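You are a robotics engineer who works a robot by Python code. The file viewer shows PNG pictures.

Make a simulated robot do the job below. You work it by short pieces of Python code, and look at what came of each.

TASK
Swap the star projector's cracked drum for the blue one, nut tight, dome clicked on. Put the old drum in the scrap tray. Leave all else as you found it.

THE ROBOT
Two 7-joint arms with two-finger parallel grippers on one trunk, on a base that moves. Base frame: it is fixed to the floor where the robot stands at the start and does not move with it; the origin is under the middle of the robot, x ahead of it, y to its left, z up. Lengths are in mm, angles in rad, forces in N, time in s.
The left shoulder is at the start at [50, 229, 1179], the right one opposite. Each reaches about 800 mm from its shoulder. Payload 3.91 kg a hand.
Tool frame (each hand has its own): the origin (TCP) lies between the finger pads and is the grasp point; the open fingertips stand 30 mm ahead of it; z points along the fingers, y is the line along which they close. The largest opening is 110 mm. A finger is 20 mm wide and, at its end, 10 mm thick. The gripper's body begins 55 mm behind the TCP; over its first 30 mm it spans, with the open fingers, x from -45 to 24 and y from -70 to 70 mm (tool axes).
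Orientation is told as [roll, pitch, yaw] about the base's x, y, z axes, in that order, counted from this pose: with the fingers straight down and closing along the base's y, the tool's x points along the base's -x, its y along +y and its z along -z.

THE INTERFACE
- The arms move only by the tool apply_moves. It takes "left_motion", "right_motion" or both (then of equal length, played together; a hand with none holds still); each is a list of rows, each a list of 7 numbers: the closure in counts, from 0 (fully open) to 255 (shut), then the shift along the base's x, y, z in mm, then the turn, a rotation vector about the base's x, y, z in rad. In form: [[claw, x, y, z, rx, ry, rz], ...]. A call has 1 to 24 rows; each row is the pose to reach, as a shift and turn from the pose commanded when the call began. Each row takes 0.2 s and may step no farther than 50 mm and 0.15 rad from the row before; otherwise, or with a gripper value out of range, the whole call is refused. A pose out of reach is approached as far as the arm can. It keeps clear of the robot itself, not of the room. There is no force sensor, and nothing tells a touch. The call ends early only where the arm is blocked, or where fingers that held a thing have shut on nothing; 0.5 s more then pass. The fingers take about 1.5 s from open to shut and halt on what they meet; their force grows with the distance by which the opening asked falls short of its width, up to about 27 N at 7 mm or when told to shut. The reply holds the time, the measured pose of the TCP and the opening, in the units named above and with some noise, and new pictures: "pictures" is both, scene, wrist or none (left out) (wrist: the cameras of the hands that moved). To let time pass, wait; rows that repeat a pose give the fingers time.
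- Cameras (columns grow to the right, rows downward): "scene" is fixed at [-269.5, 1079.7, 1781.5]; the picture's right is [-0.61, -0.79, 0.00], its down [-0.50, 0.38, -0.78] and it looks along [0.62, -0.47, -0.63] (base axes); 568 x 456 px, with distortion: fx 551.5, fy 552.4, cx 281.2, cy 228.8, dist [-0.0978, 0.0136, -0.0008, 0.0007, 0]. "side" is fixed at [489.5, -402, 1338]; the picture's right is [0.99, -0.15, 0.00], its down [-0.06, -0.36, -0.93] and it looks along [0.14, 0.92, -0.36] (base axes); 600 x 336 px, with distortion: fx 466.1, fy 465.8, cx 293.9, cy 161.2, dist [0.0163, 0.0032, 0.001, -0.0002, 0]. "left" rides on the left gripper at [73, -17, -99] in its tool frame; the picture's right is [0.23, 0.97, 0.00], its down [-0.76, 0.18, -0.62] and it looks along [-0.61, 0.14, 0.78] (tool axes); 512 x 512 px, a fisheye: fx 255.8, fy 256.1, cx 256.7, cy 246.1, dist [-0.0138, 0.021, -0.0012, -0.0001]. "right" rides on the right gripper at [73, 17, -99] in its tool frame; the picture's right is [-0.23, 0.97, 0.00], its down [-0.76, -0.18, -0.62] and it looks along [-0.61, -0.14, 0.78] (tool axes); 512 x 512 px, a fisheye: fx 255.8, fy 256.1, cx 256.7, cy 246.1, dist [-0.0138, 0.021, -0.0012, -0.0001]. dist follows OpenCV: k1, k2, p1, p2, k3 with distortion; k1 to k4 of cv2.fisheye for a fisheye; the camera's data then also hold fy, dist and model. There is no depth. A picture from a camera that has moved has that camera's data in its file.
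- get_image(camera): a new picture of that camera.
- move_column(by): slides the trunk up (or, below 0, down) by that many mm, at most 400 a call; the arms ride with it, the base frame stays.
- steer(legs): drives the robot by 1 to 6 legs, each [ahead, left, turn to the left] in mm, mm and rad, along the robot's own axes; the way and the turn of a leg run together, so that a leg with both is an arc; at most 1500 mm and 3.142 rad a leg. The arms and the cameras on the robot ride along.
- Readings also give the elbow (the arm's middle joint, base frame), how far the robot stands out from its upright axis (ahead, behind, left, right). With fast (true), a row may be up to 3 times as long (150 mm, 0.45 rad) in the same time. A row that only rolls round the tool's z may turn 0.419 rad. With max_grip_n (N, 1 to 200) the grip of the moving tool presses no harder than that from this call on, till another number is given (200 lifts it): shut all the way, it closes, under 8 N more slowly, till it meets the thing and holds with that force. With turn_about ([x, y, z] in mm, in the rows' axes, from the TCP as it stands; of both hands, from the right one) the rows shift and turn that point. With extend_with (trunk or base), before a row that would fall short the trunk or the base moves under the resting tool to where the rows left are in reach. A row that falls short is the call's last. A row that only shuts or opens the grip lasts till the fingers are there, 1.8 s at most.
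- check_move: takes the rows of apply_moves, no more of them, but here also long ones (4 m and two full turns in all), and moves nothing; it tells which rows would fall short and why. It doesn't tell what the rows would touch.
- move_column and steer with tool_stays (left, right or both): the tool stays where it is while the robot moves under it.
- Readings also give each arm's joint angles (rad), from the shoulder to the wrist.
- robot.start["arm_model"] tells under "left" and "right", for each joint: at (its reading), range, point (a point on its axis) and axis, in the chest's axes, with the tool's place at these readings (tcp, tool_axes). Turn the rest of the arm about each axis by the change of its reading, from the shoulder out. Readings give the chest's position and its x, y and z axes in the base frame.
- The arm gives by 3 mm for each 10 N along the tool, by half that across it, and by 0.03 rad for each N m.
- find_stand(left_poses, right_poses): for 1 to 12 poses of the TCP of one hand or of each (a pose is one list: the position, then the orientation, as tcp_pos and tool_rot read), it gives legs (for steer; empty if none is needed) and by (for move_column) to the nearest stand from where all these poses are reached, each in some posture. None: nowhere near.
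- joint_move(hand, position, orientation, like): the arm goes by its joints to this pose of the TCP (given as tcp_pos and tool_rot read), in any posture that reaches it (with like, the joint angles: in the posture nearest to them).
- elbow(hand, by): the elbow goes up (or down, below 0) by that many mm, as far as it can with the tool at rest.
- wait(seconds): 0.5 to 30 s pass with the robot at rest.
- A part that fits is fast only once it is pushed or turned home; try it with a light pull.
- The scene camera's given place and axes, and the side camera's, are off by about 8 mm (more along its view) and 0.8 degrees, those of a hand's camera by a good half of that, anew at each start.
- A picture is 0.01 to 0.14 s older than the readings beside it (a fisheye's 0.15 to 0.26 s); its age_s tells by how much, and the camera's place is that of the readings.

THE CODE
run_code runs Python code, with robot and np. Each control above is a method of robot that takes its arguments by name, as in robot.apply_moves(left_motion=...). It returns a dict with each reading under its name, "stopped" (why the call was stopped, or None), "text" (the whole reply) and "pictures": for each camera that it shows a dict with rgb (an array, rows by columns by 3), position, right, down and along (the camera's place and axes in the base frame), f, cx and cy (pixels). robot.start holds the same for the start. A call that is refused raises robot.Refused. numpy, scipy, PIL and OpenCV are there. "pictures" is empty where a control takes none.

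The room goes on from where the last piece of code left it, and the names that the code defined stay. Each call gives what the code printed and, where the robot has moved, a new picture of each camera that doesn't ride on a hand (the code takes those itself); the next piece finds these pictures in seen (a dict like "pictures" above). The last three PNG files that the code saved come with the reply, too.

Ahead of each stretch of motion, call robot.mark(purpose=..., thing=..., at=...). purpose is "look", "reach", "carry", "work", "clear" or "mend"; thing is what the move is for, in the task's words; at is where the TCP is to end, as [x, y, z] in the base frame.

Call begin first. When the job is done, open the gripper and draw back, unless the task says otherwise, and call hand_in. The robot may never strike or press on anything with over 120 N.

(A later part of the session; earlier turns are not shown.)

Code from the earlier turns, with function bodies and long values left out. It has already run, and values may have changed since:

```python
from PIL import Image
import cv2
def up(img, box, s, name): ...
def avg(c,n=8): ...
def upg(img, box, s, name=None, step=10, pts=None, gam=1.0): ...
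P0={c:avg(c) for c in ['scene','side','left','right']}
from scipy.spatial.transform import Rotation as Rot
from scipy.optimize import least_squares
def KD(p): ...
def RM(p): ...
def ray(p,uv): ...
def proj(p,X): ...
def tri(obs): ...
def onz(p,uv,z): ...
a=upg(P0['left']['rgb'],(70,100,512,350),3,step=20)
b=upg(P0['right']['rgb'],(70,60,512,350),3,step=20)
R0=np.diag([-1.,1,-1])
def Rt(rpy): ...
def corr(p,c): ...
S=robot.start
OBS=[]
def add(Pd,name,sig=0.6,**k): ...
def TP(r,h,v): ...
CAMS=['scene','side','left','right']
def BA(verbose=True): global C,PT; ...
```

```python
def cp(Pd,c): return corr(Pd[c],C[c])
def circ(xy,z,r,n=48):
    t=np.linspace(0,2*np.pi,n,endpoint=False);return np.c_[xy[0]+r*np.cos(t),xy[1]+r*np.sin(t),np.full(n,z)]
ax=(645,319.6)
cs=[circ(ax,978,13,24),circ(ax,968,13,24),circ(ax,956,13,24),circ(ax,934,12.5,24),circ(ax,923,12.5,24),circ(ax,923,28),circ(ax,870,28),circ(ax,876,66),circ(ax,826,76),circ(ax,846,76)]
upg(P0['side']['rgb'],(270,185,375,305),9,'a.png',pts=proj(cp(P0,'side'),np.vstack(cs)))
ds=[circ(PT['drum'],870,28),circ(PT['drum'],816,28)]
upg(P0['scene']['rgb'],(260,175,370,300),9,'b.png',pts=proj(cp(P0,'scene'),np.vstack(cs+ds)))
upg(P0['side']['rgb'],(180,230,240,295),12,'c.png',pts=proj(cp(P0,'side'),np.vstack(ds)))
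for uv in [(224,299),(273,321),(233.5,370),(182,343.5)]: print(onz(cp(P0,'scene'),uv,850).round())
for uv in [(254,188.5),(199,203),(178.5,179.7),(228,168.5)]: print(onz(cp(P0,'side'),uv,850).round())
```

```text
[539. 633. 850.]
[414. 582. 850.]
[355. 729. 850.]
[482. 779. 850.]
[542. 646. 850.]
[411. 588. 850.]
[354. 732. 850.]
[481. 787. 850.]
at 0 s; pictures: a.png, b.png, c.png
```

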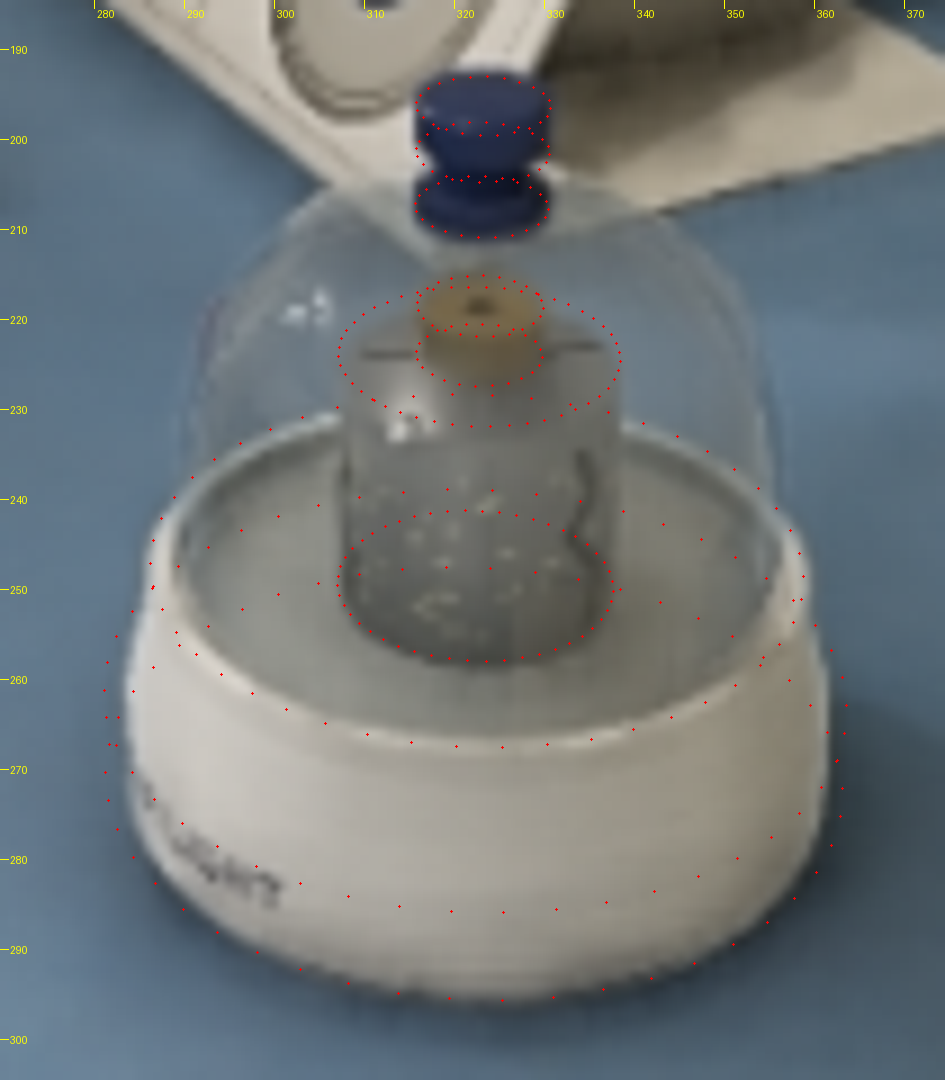

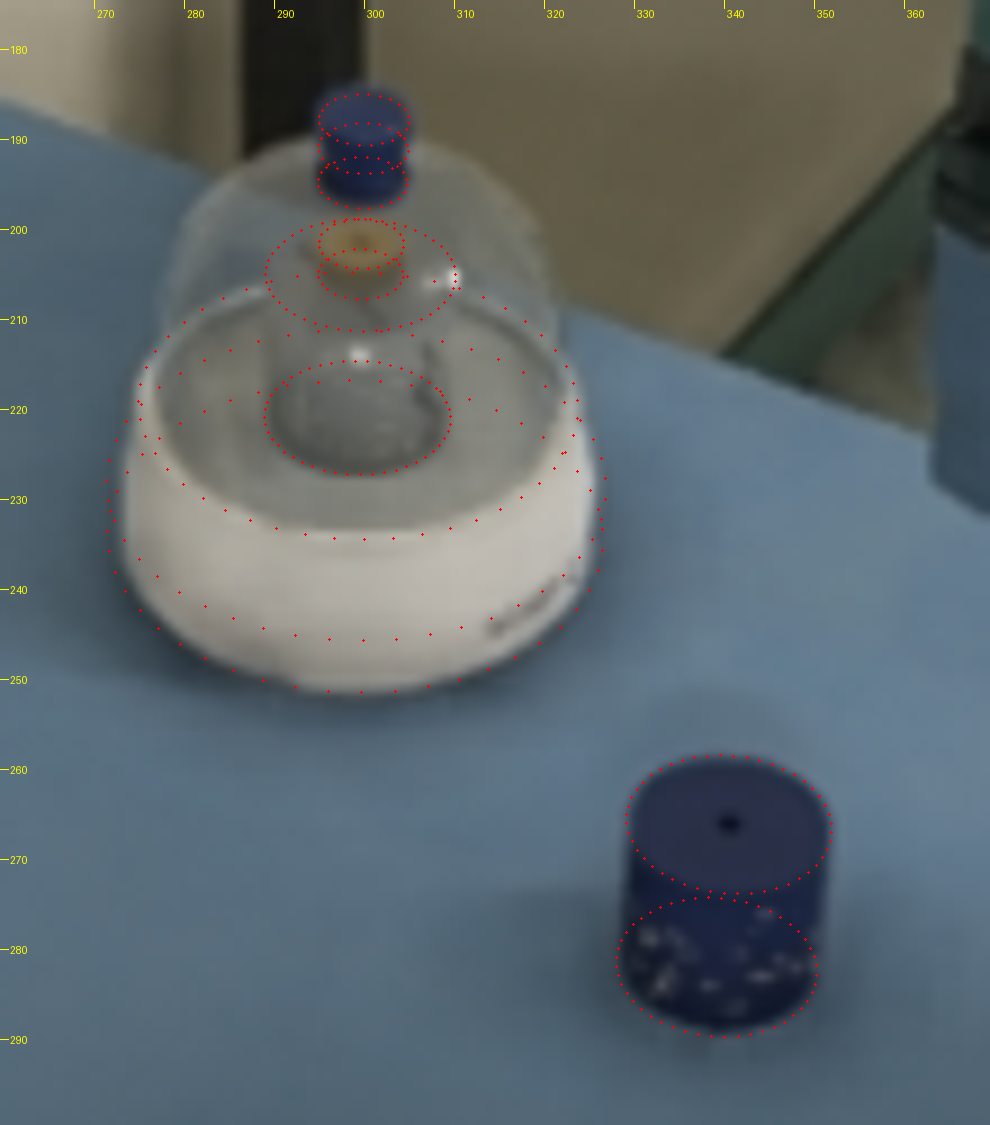

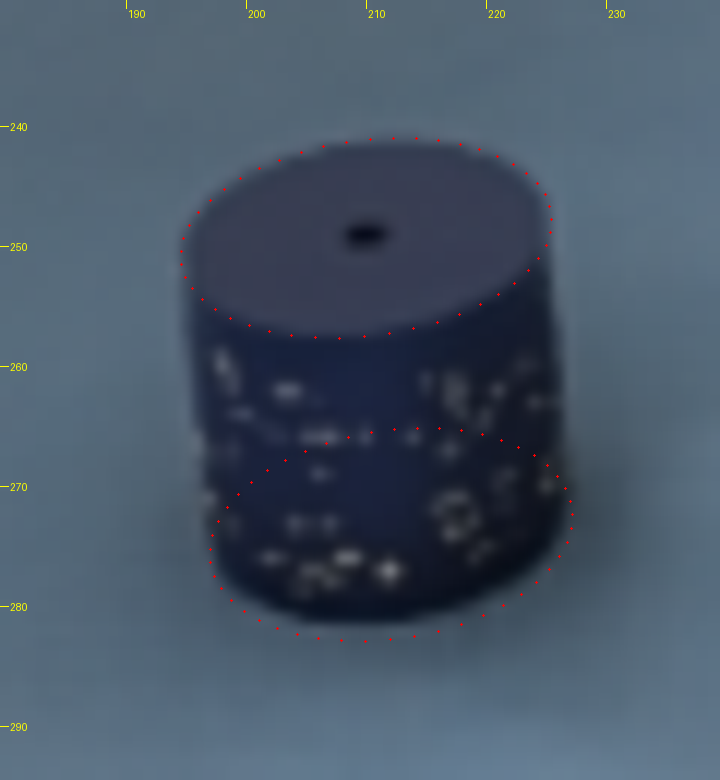

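```python
a=upg(P0['left']['rgb'],(60,0,300,140),5,step=20,gam=.7);b=upg(P0['right']['rgb'],(120,0,360,140),5,step=20,gam=.7)
Image.fromarray(np.vstack([np.array(a),np.array(b)])).save('c.png')
print('leg',onz(cp(P0,'scene'),(363,415),0).round(), onz(cp(P0,'left'),(206,112),0).round())
print('leg2',onz(cp(P0,'scene'),(393,341),0).round())
print('knee',tri([(cp(P0,'scene'),(445,392)),(cp(P0,'left'),(205,47))]))
r=robot.find_stand(left_poses=[[645,320,930,0,0,0],[447,684,880,0,0,0],[442,354,870,0,0,0],[645,320,1020,0,0,0]],right_poses=[[645,320,950,0,0,0],[645,320,1090,0,0,0]])
print(r['text'])
```

```text
leg [459. 147.   0.] [458. 140.   0.]
leg2 [ 637. -197.    0.]
knee (array([178. , 174.4, 483.3]), [7.9, 7.9])
legs: [[150.0, 300.0, 0.0], [0.0, 0.0, -0.262]]
by: 0.0
at 0 s; pictures: scene, side, c.png
```

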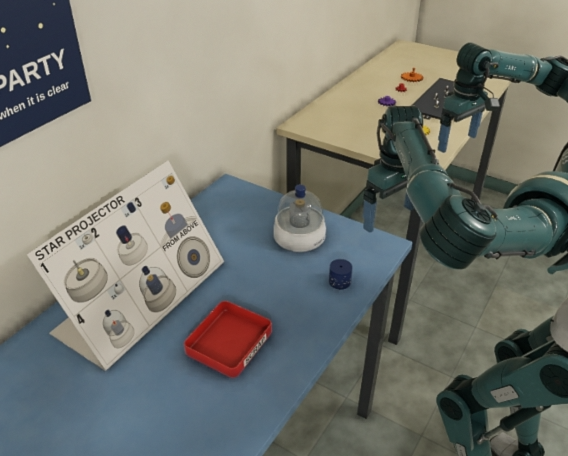

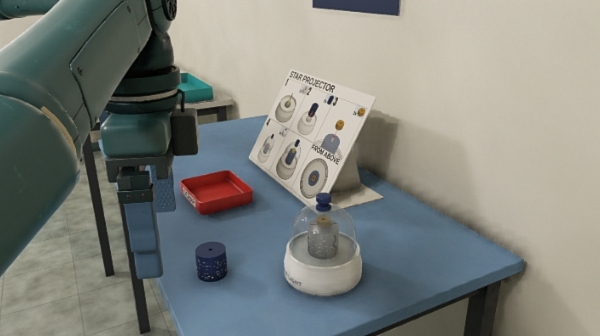

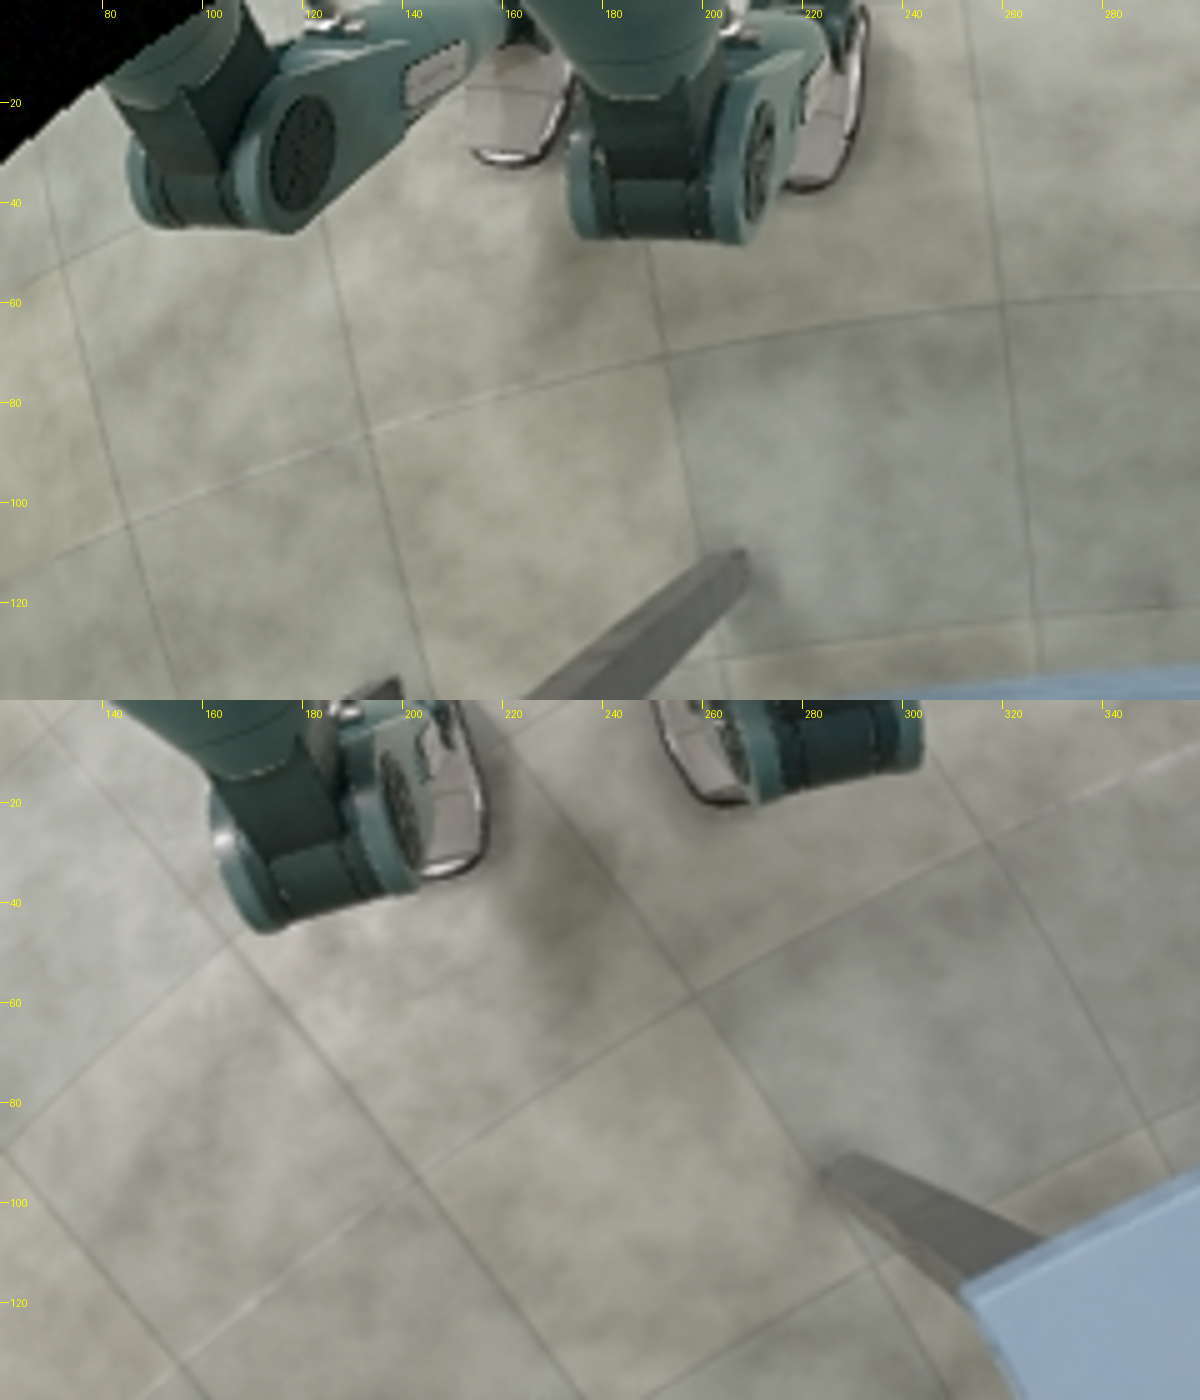

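```python
robot.mark(purpose='reach',thing='dome',at=[572,346,1135])
r=robot.steer(legs=[[190,242,0.2]])
print(r['text'])
P1={c:avg(c,5) for c in CAMS}
Image.fromarray(np.hstack([P1['left']['rgb'],P1['right']['rgb']])).resize((2048,1024),Image.BICUBIC).save('c.png')
```

```text
time_s: 3.1
left_tcp_pos: [400.6, 669.8, 1127.9]
left_tool_rot: [0.001, 0.0, 0.202]
left_width: 110.1
left_joint angles: [0.093, 1.955, 0.204, 2.159, 2.054, -1.595, 0.616]
left_elbow: [119.0, 774.5, 1298.5]
right_tcp_pos: [571.8, 344.4, 1134.4]
right_tool_rot: [0.001, 0.0, 0.199]
right_width: 109.8
right_joint angles: [1.74, 0.215, -1.312, 1.58, -1.395, 1.861, -1.728]
right_elbow: [565.6, 57.8, 1233.8]
trunk travel left (down, up): [-399.0, 104.0]
robot x, y, heading: [163.2, 254.5, 0.201]
stands out: [461.0, 295.0, 588.0, 337.0]
chest position: [165.8, 257.2, 1178.7]
chest axes: [[0.9796, 0.201, 0.0], [-0.201, 0.9796, -0.0002], [0.0, 0.0002, 1.0]]
at 3 s; pictures: scene, side
```

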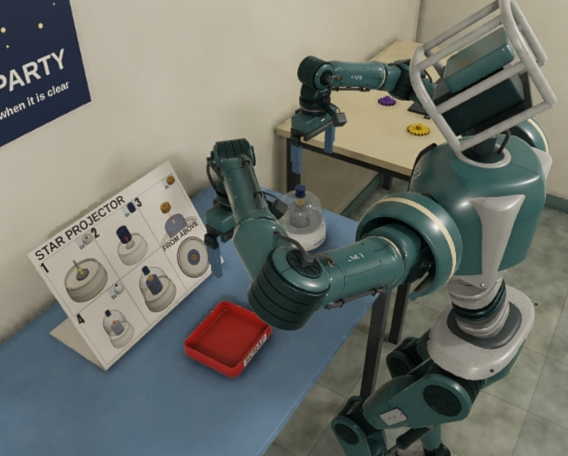

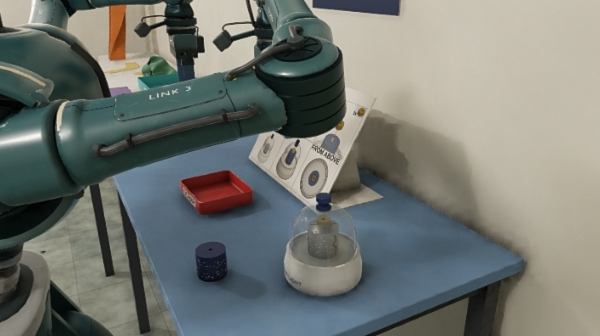

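```python
S1=r
def show(Pd,c,box,s,name,extra=None,step=10,gam=1):
    X=np.array(list(PT.values()))
    if extra is not None: X=np.vstack([X,extra])
    q=cp(Pd,c);X=X[(X-q['position'])@q['along']>10]
    return upg(Pd[c]['rgb'],box,s,name,pts=proj(q,X),step=step,gam=gam)
show(P1,'left',(0,0,512,340),3,'a1.png',step=20);show(P1,'right',(0,0,512,340),3,'b1.png',step=20)
for c in ['left','right']:
    print(c,{k:proj(cp(P1,c),v)[0].round(1) for k,v in PT.items()})
```

```text
left {'cBL': array([347.3, 246. ]), 'cBR': array([146.3, 231.3]), 'cTL': array([350.4, 393.3]), 'cTR': array([126.4, 382. ]), 'cbase': array([163.1, 293.1]), 'cn1': array([176.2, 264.5]), 'cn2': array([167.8, 340.5]), 'drum': array([63.1, 95.3]), 'knob': array([  9.6, 227.3]), 'nut': array([ 24.8, 213. ]), 'poster': array([174.9, 480.6]), 'tBR': array([ 67.2, 293.2]), 'tFR': array([-8. , 70.1])}
right {'cBL': array([520. , 142.2]), 'cBR': array([369.1, 182.6]), 'cTL': array([585. , 263.7]), 'cTR': array([429.1, 347.6]), 'cbase': array([379.5, 256.1]), 'cn1': array([420.3, 201. ]), 'cn2': array([452.8, 277.5]), 'drum': array([263.3,  31.3]), 'knob': array([239.6, 209.3]), 'nut': array([241.4, 191.8]), 'poster': array([486.8, 435.3]), 'tBR': array([249.4, 311.3]), 'tFR': array([98.9, 62.2])}
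at 3 s; pictures: a1.png, b1.png
```

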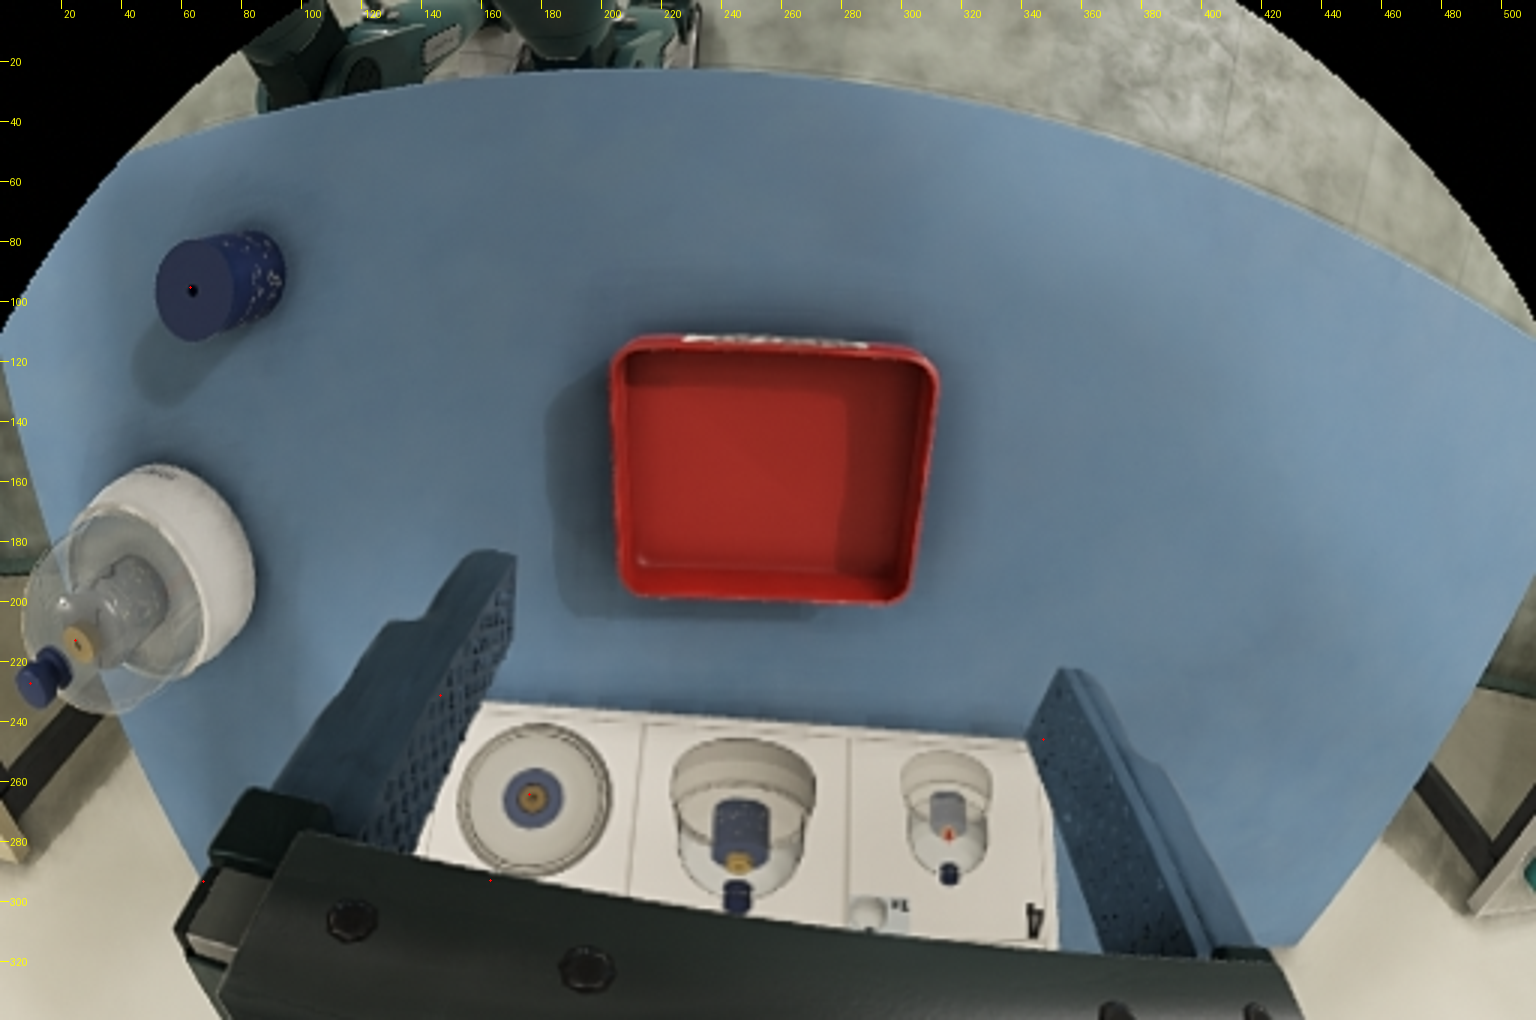

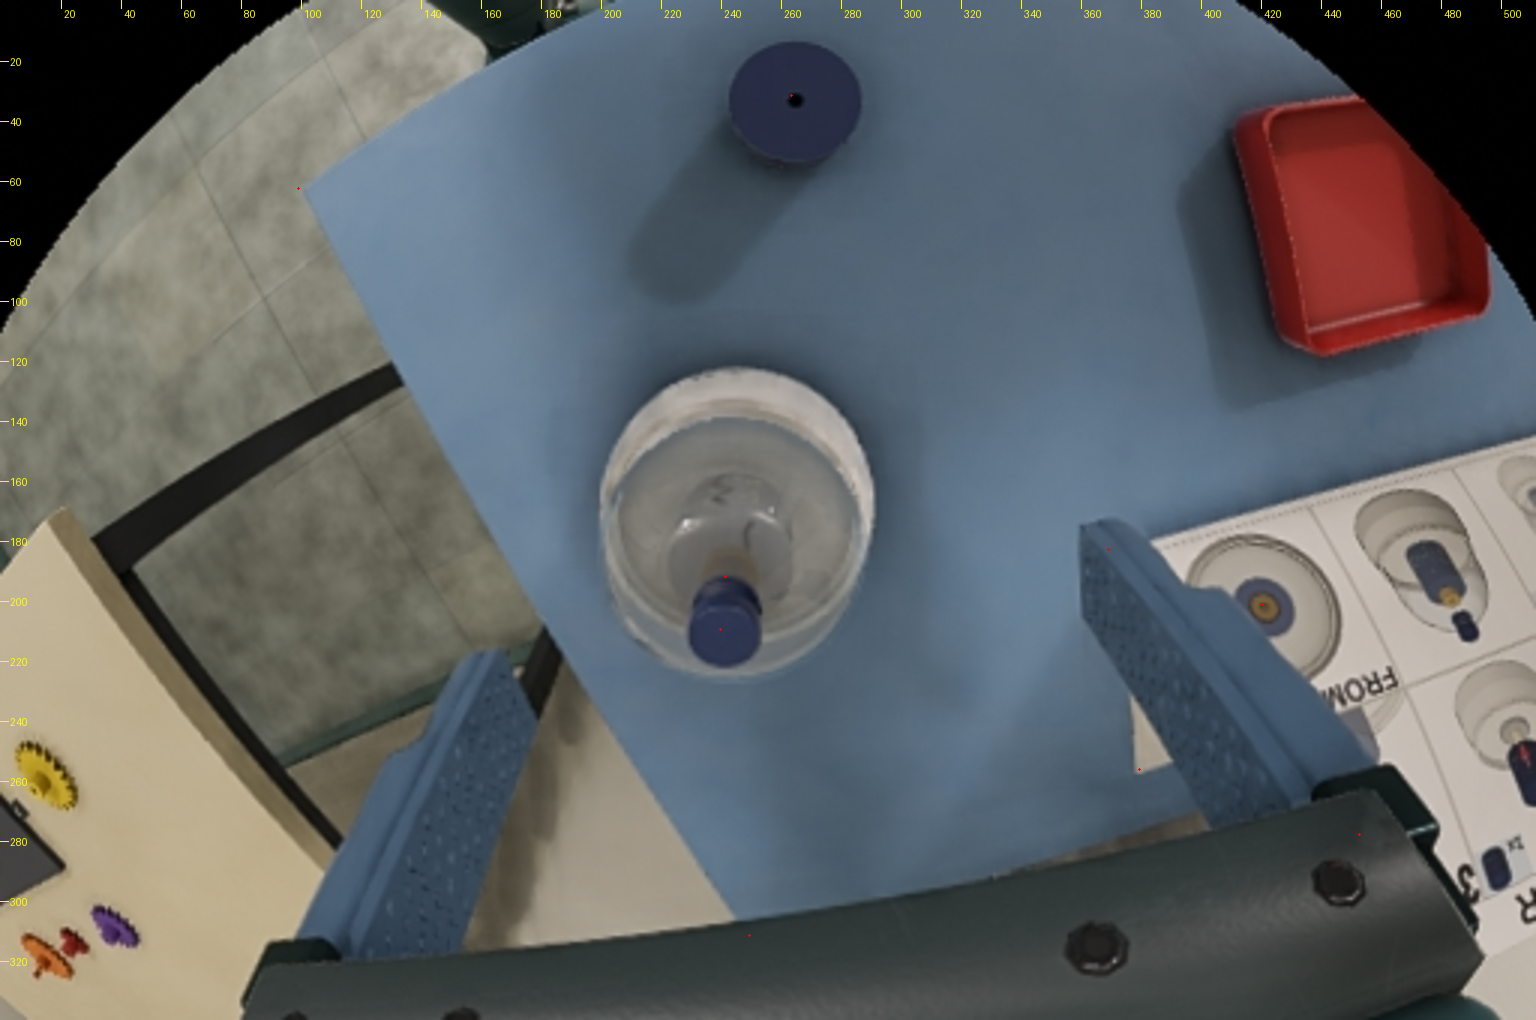

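```python
def blob(img,uv,rad,dark=True,ch=None):
    g=img.astype(float).mean(2) if ch is None else img[...,ch].astype(float)
    u,v=uv
    for i in range(4):
        yy,xx=np.mgrid[:g.shape[0],:g.shape[1]];d=np.hypot(xx-u,yy-v)
        bg=np.median(g[(d>rad)&(d<rad+1.5)]);w=(bg-g if dark else g-bg)*(d<=rad);w=np.clip(w-.25*w.max(),0,None)
        u,v=(w*xx).sum()/w.sum(),(w*yy).sum()/w.sum()
    return np.array([u,v])
add(P1,'drum',.4,left=blob(P1['left']['rgb'],(63.7,96.3),4),right=blob(P1['right']['rgb'],(264.7,33),5))
add(P1,'nut',.5,left=(25.5,214.7))
add(P1,'knob',.5,right=(241,210.3))
add(P1,'cn1',.5,left=(177,265.8),right=(421,201.8))
add(P1,'tFR',1,right=(100.3,62.5))
add(P1,'cbase',.8,right=(378.3,257.3))
BA()
def meas(n=6):
    rs=[robot.get_image(camera='side') for i in range(n)]
    return {k:np.mean([r[k] for r in rs],0) for k in rs[0] if k.startswith(('left_','right_','chest p'))}
r=robot.get_image(camera='side');print(r['text'],r.keys())
```

```text
cost 18.177809037793658
scene [-1.3 -3.4 -6.1] [-0.0071  0.0024 -0.004 ]
side [-2.9 -0.5 -1.2] [ 0.0082  0.0049 -0.0049]
left [-4.1 -3.  -1.6] [-0.0041  0.0017 -0.0028]
right [-1.7 -0.3  7.9] [-0.0033  0.0072 -0.0054]
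cBL [545.6 944.6 816.6]
cBR [685.4 544.9 816.8]
cTL [ 687.6  993.8 1078.1]
cTR [ 825.5  597.4 1080.7]
cbase [867.7 611.8 815.1]
cn1 [689.3 628.7 875.3]
cn2 [ 757.5  653.6 1000.7]
drum [442.7 355.  867.8]
knob [647.  320.5 977.7]
nut [647.4 320.3 932.6]
poster [ 915.6  726.3 1246. ]
tBR [1049.5  306.2  813.9]
tFR [436.1  87.3 813.1]
res right knob [-0.9  0.9]
taken dict_keys(['stopped', 'text', 'taken', 'pictures'])
at 3 s; pictures: none, as the robot has not moved
```

```python
CMD={h:np.r_[S1[h+'_tcp_pos'],0.2015] for h in ['left','right']}
CL={'left':0,'right':0}
def cw(w): return int(round(255*(1-w/110)))
LAST=S1
def plan(h,wps,claw=None,step=35,rstep=.13,n=None,ease=True):
    """rows through waypoints [x,y,z,yaw]; corners rounded by the follower"""
    pts=np.vstack([CMD[h]]+[np.array(w,float) for w in wps]);d=np.diff(pts,axis=0)
    L=np.maximum(np.linalg.norm(d[:,:3],axis=1)/step,np.abs(d[:,3])/rstep)+1e-6;s=np.r_[0,np.cumsum(L)]
    n=n or max(1,int(np.ceil(s[-1]-1e-3)))
    q=np.array([np.interp(np.linspace(0,s[-1],n+1)[1:],s,pts[:,k]) for k in range(4)]).T
    c=CL[h] if claw is None else claw
    return [[int(c)]+[float(v) for v in (p-CMD[h])[:3]]+[0,0,float(p[3]-CMD[h][3])] for p in q]
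def brief(r,hs=('left','right')):
    print('t',r['time_s'],'stopped',r['stopped'])
    for h in hs: print(' ',h,r[h+'_tcp_pos'],r[h+'_tool_rot'],'w',r[h+'_width'],'cmd',CMD[h].round(2),'q',r[h+'_joint angles'])
def run(left=None,right=None,**k):
    global LAST
    a={h+'_motion':m for h,m in (('left',left),('right',right)) if m}
    r=robot.apply_moves(**a,**k);LAST=r
    for h,m in (('left',left),('right',right)):
        if m: CMD[h]=CMD[h]+np.r_[m[-1][1:4],m[-1][6]];CL[h]=m[-1][0]
    brief(r,[h for h,m in (('left',left),('right',right)) if m])
    if r['stopped']: print(r['text']); raise RuntimeError('stopped')
    return r
def go(h,*wps,claw=None,step=35,rstep=.13,n=None,**k): return run(**{h:plan(h,wps,claw,step,rstep,n)},**k)
def grip(h,c,**k): return run(**{h:[[int(c),0,0,0,0,0,0]]},**k)
m=plan('right',[[647,320.4,1028,.2015]],cw(56))
print(robot.check_move(right_motion=m)['text'])
robot.mark(purpose='reach',thing='dome',at=[647,320,990])
r=run(right=m);print(r['text'])
P2={c:avg(c,5) for c in CAMS}
show(P2,'right',(130,90,400,330),4,'a.png');show(P2,'side',(260,90,390,300),5,'b.png');show(P2,'scene',(250,110,370,260),6,'c.png')
```

```text
every row is in reach
t 4.4 stopped None
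  right [645.4, 321.1, 1028.2] [0.0, 0.002, 0.201] w 56.4 cmd [6.470e+02 3.204e+02 1.028e+03 2.000e-01] q [1.649, 0.304, -1.557, 1.478, -1.497, 1.618, -1.965]
time_s: 4.4
left_tcp_pos: [400.6, 669.9, 1128.0]
left_tool_rot: [0.001, 0.0, 0.202]
left_width: 110.1
left_joint angles: [0.093, 1.955, 0.206, 2.159, 2.054, -1.595, 0.616]
left_elbow: [119.4, 771.7, 1301.0]
right_tcp_pos: [645.4, 321.1, 1028.2]
right_tool_rot: [0.0, 0.002, 0.201]
right_width: 56.4
right_joint angles: [1.649, 0.304, -1.557, 1.478, -1.497, 1.618, -1.965]
right_elbow: [570.6, 31.3, 1204.3]
right joints allow a turn about the tool's z of: [5.411, -1.047]
trunk travel left (down, up): [-399.0, 104.0]
robot x, y, heading: [163.3, 254.7, 0.201]
stands out: [529.0, 295.0, 588.0, 361.0]
chest position: [165.7, 257.2, 1178.5]
chest axes: [[0.9796, 0.2011, 0.0001], [-0.2011, 0.9796, -0.0001], [-0.0001, 0.0, 1.0]]
at 4 s; pictures: scene, side, a.png, b.png, c.png
```

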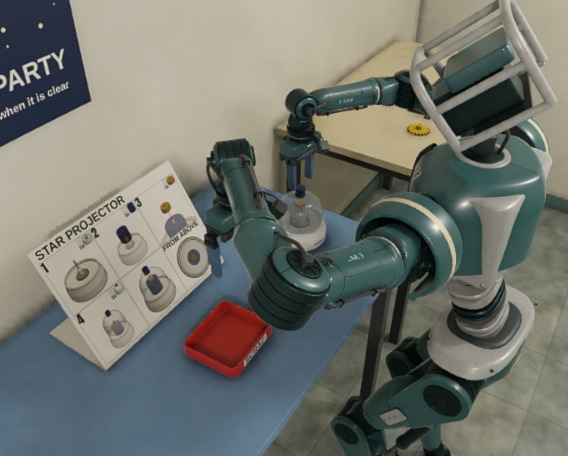

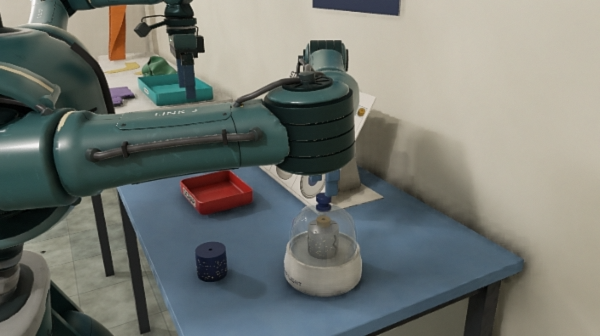

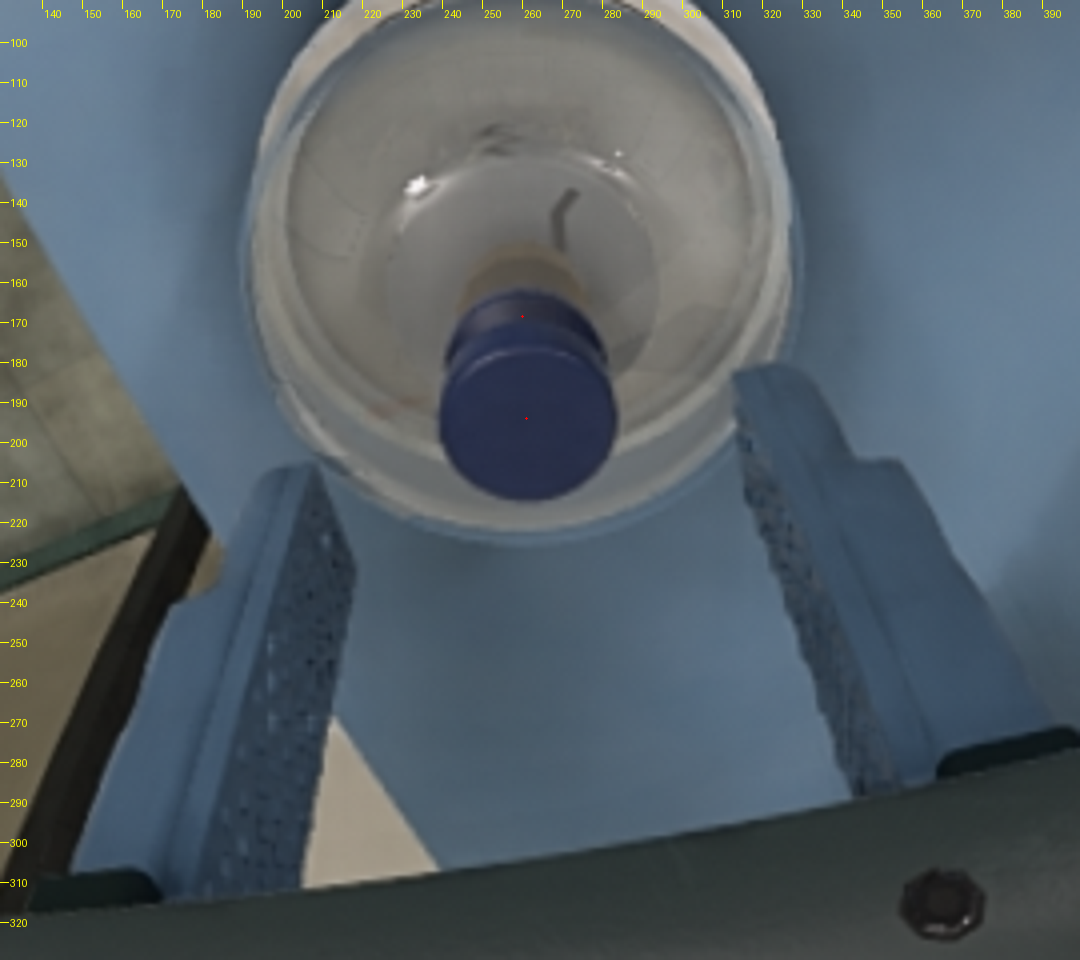

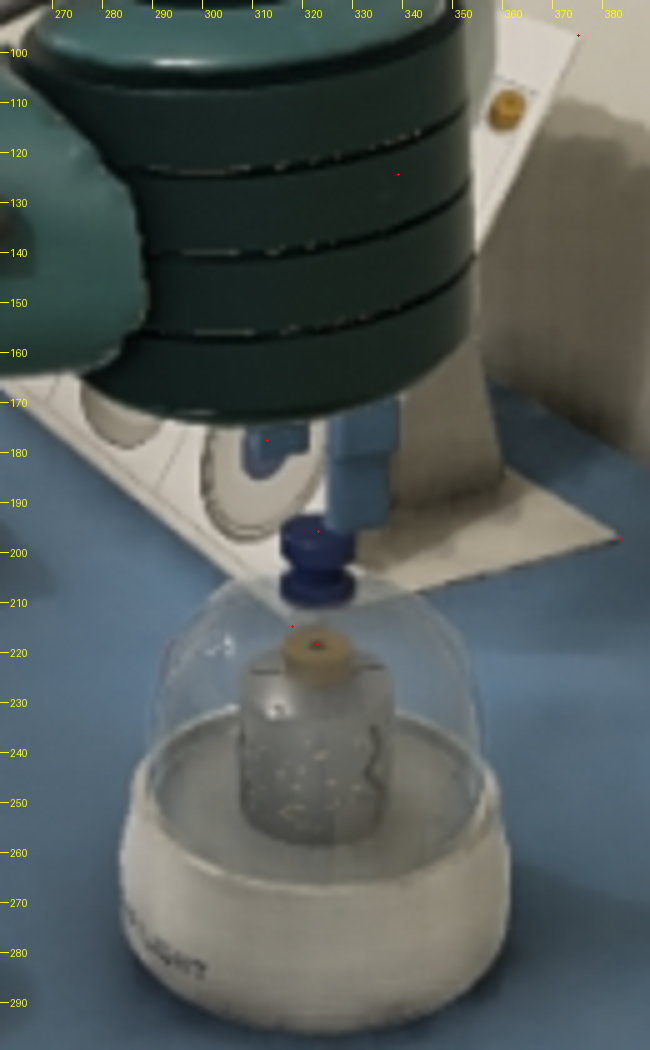

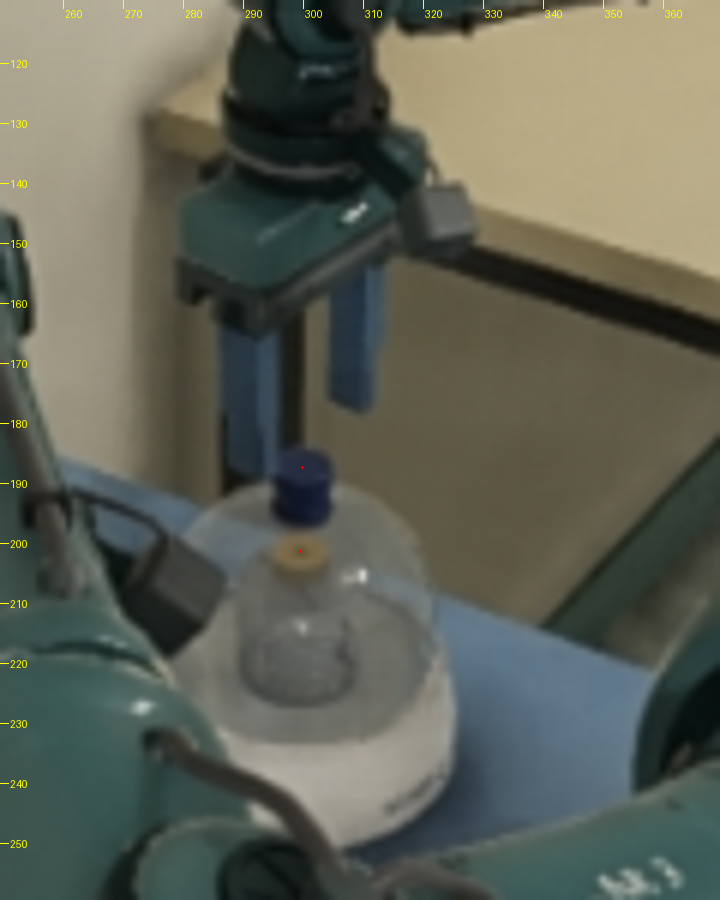

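```python
np.set_printoptions(suppress=True,precision=3)
CAMT={}
for h in ['left','right']:
    sg=1 if h=='left' else -1
    Ms=[Rt(s[h+'_tool_rot']).T@RM(p[h]).T for s,p in ((S,P0),(S1,P1),(r,P2))]
    u,_,v=np.linalg.svd(np.mean(Ms,0))
    CAMT[h]=(np.mean([Rt(s[h+'_tool_rot']).T@(p[h]['position']-s[h+'_tcp_pos']) for s,p in ((S,P0),(S1,P1),(r,P2))],0),u@v)
    print(h,CAMT[h][0])
def tcp(p,h):
    R=RM(p).T@CAMT[h][1].T
    return p['position']-R@CAMT[h][0],Rot.from_matrix(R@R0).as_euler('xyz')
print(tcp(P2['right'],'right'))
add(P2,'knob',.6,right=(261.5,194.8))
S2=r
add(P2,TP(r,'right',(9,-28.2,30)),2,right=(207.5,205.3));add(P2,TP(r,'right',(-9,-28.2,30)),2,right=(218.5,231));add(P2,TP(r,'right',(9,28.2,30)),2,right=(312.5,182.5))
BA(False);print(PT['knob'],PT['nut'])
CMD['right'][:3]=tcp(P2['right'],'right')[0]
AX=(PT['knob'][:2]+PT['nut'][:2])/2
go('right',[*AX,990.5,.2015],claw=cw(44),step=20)
grip('right',255)
P3={c:avg(c,4) for c in CAMS};print(tcp(P3['right'],'right'))
robot.mark(purpose='work',thing='dome',at=[*AX,1000.5])
go('right',[*AX,1000.5,.2015],step=3.4)
P4={c:avg(c,4) for c in CAMS};print(tcp(P4['right'],'right'))
def pair(Ps,c,box,s,name,gam=1): Image.fromarray(np.hstack([np.array(upg(p[c]['rgb'],box,s,gam=gam)) for p in Ps])).save(name)
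pair([P3,P4],'right',(160,70,370,300),4,'a.png');pair([P3,P4],'side',(270,170,375,305),7,'b.png');pair([P3,P4],'scene',(260,160,340,260),8,'c.png')
```

```text
left [ 72.98  -16.941 -97.745]
right [ 72.763  16.348 -98.651]
(array([ 645.418,  321.181, 1027.419]), array([-0.002,  0.001,  0.2  ]))
[647.487 320.669 977.69 ] [647.819 320.448 932.55 ]
t 5.3 stopped None
  right [650.2, 319.2, 991.3] [0.0, 0.002, 0.201] w 44.1 cmd [647.65 320.56 990.5    0.2 ] q [1.592, 0.309, -1.592, 1.48, -1.548, 1.56, -1.972]
t 6.0 stopped None
  right [650.1, 319.4, 991.1] [0.0, 0.002, 0.201] w 27.3 cmd [647.65 320.56 990.5    0.2 ] q [1.592, 0.309, -1.592, 1.48, -1.55, 1.56, -1.972]
(array([647.767, 319.93 , 990.38 ]), array([-0.002,  0.001,  0.201]))
t 7.0 stopped None
  right [650.0, 318.8, 1001.0] [0.0, 0.002, 0.201] w 27.2 cmd [ 647.65  320.56 1000.5     0.2 ] q [1.607, 0.311, -1.581, 1.478, -1.536, 1.578, -1.974]
(array([ 649.423,  318.845, 1001.326]), array([-0.003,  0.001,  0.2  ]))
at 7 s; pictures: scene, side, a.png, b.png, c.png
```

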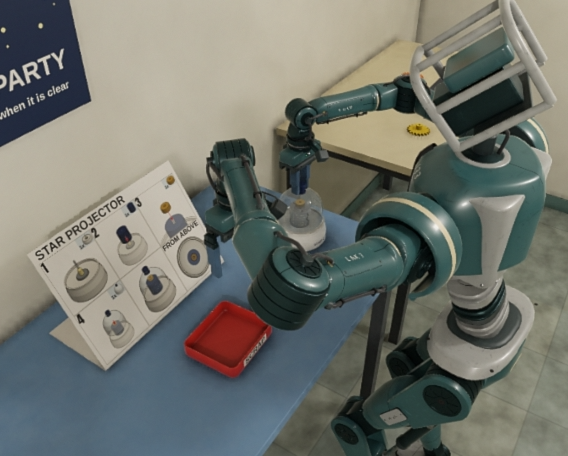

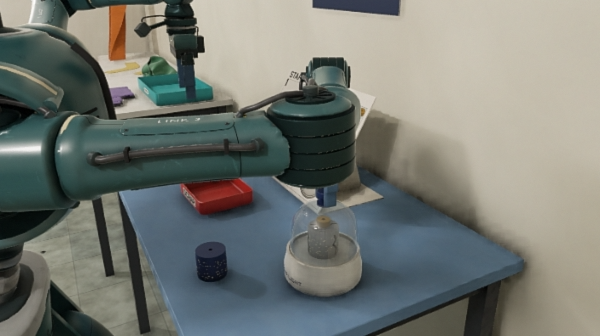

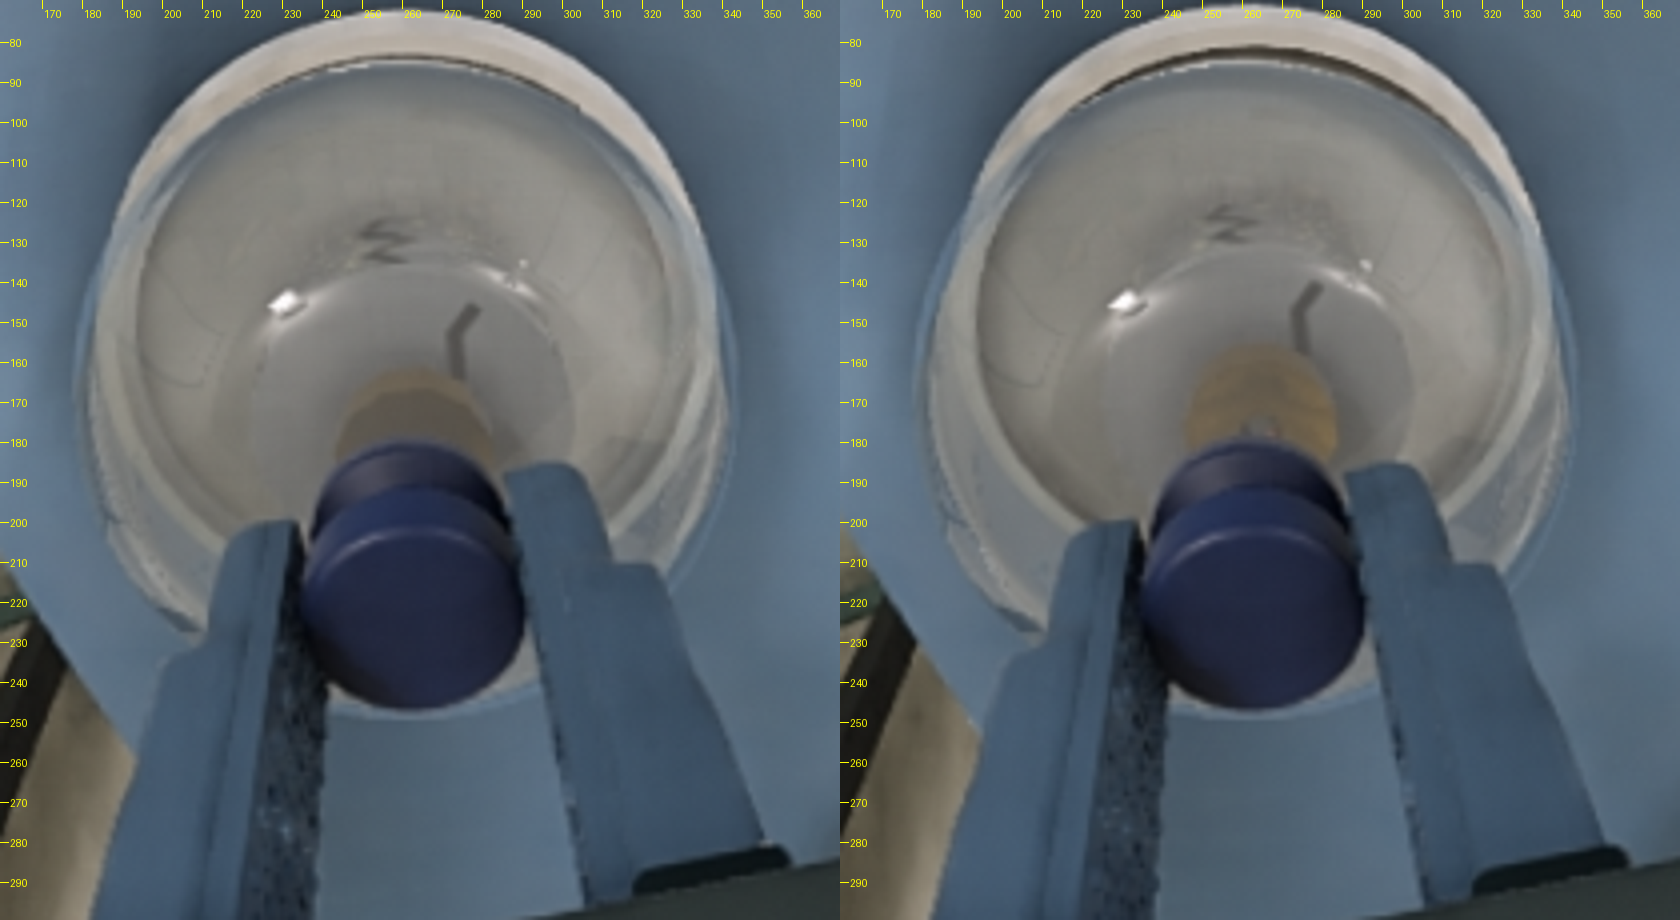

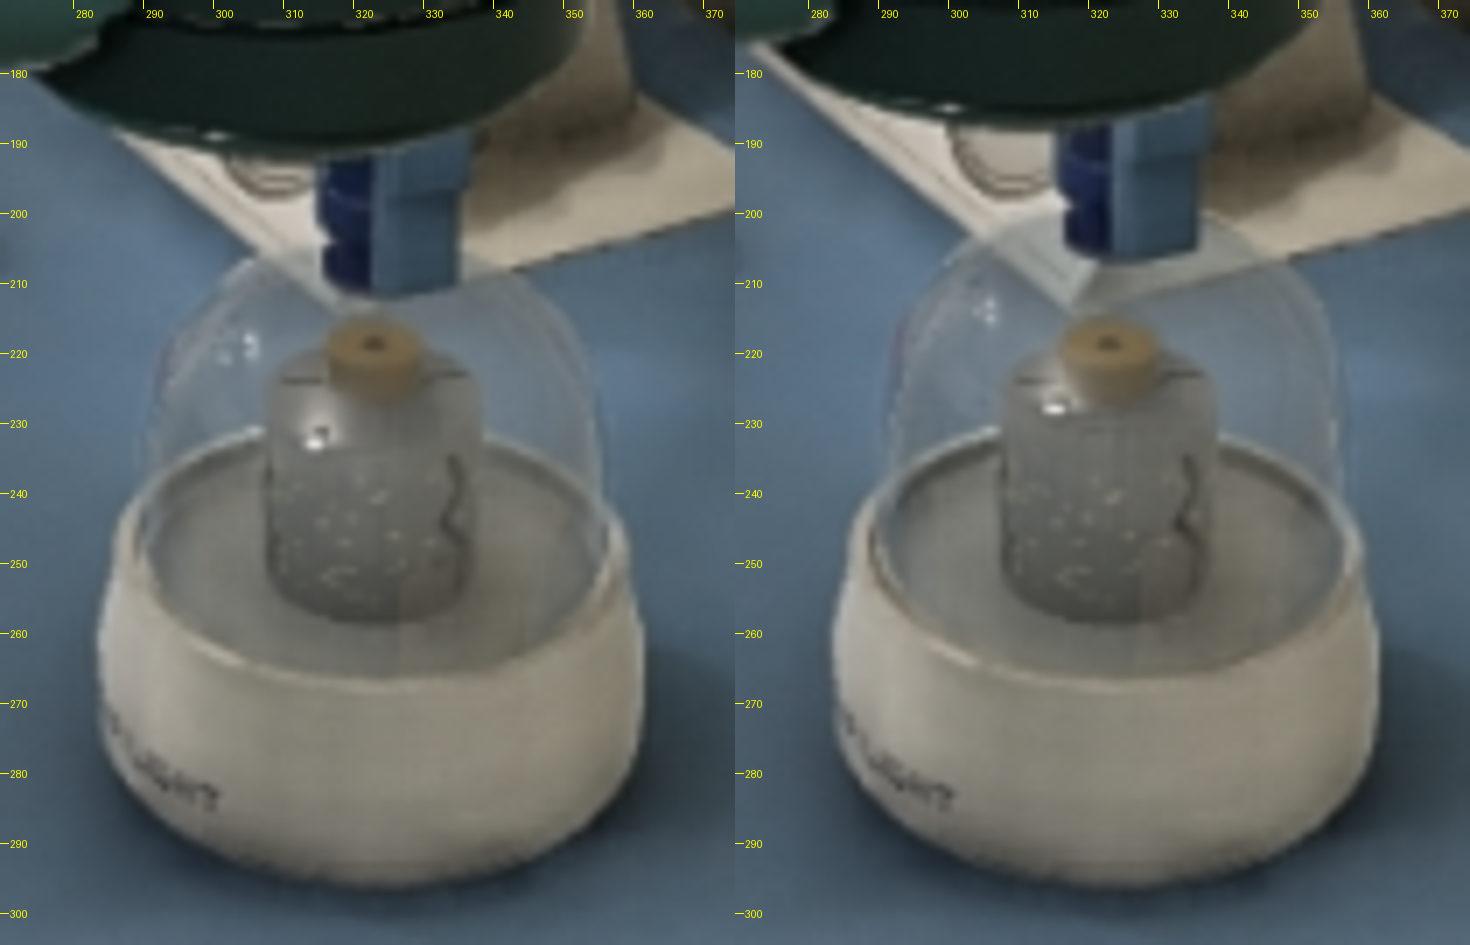

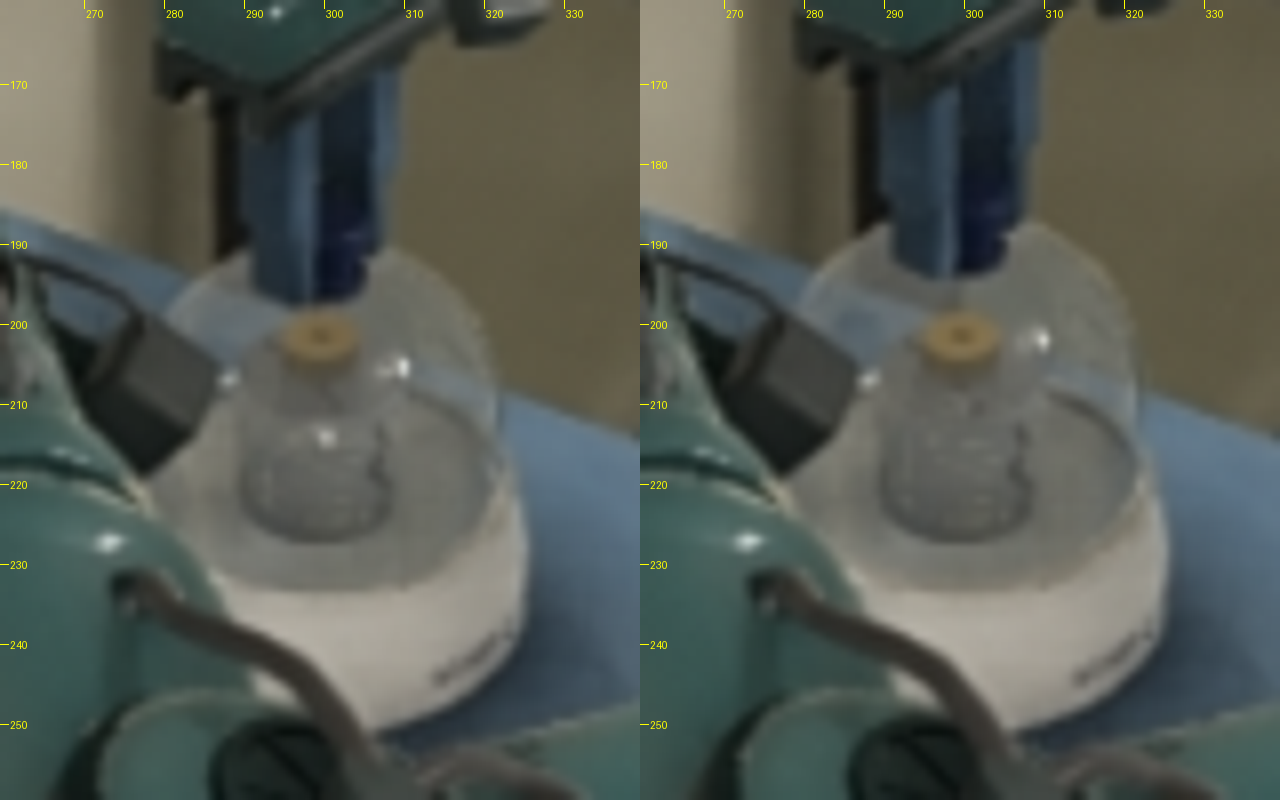

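```python
CMD['right'][:3]+=[1.58,-.78,.58]
DOME_GRASP=CMD['right']-[0,0,10,0];print(DOME_GRASP)
DS=np.array([507,222.])
robot.mark(purpose='carry',thing='dome',at=[*DS,940])
x,y=CMD['right'][:2]
m=plan('right',[[x,y,1066,.2015],[x-12,y-8,1082,.2015],[560,258,1080,.2015],[518,230,1050,.2015],[*DS,1010,.2015],[*DS,962,.2015]],step=32)
print(robot.check_move(right_motion=m)['text'])
r=run(right=m)
P5={c:avg(c,6) for c in CAMS};print(tcp(P5['right'],'right'))
t=tcp(P5['right'],'right')[0]
upg(P5['side']['rgb'],(190,200,375,336),7,'a.png',pts=proj(cp(P5,'side'),circ(t-[1.5,0,0],t[2]-125,61,24)))
upg(P5['right']['rgb'],(100,30,450,330),4,'b.png')
upg(P5['left']['rgb'],(0,60,120,250),6,'c.png',pts=proj(cp(P5,'left'),circ(t-[1.5,0,0],t[2]-125,61,24)))
```

```text
[649.233 319.779 991.08    0.202]
every row is in reach
t 9.7 stopped None
  right [506.8, 224.1, 962.7] [0.0, 0.002, 0.201] w 27.2 cmd [507.  222.  962.    0.2] q [1.531, 0.653, -1.628, 2.224, -1.644, 1.527, -1.567]
(array([505.197, 223.198, 961.526]), array([-0.001,  0.002,  0.201]))
at 10 s; pictures: scene, side, a.png, b.png, c.png
```

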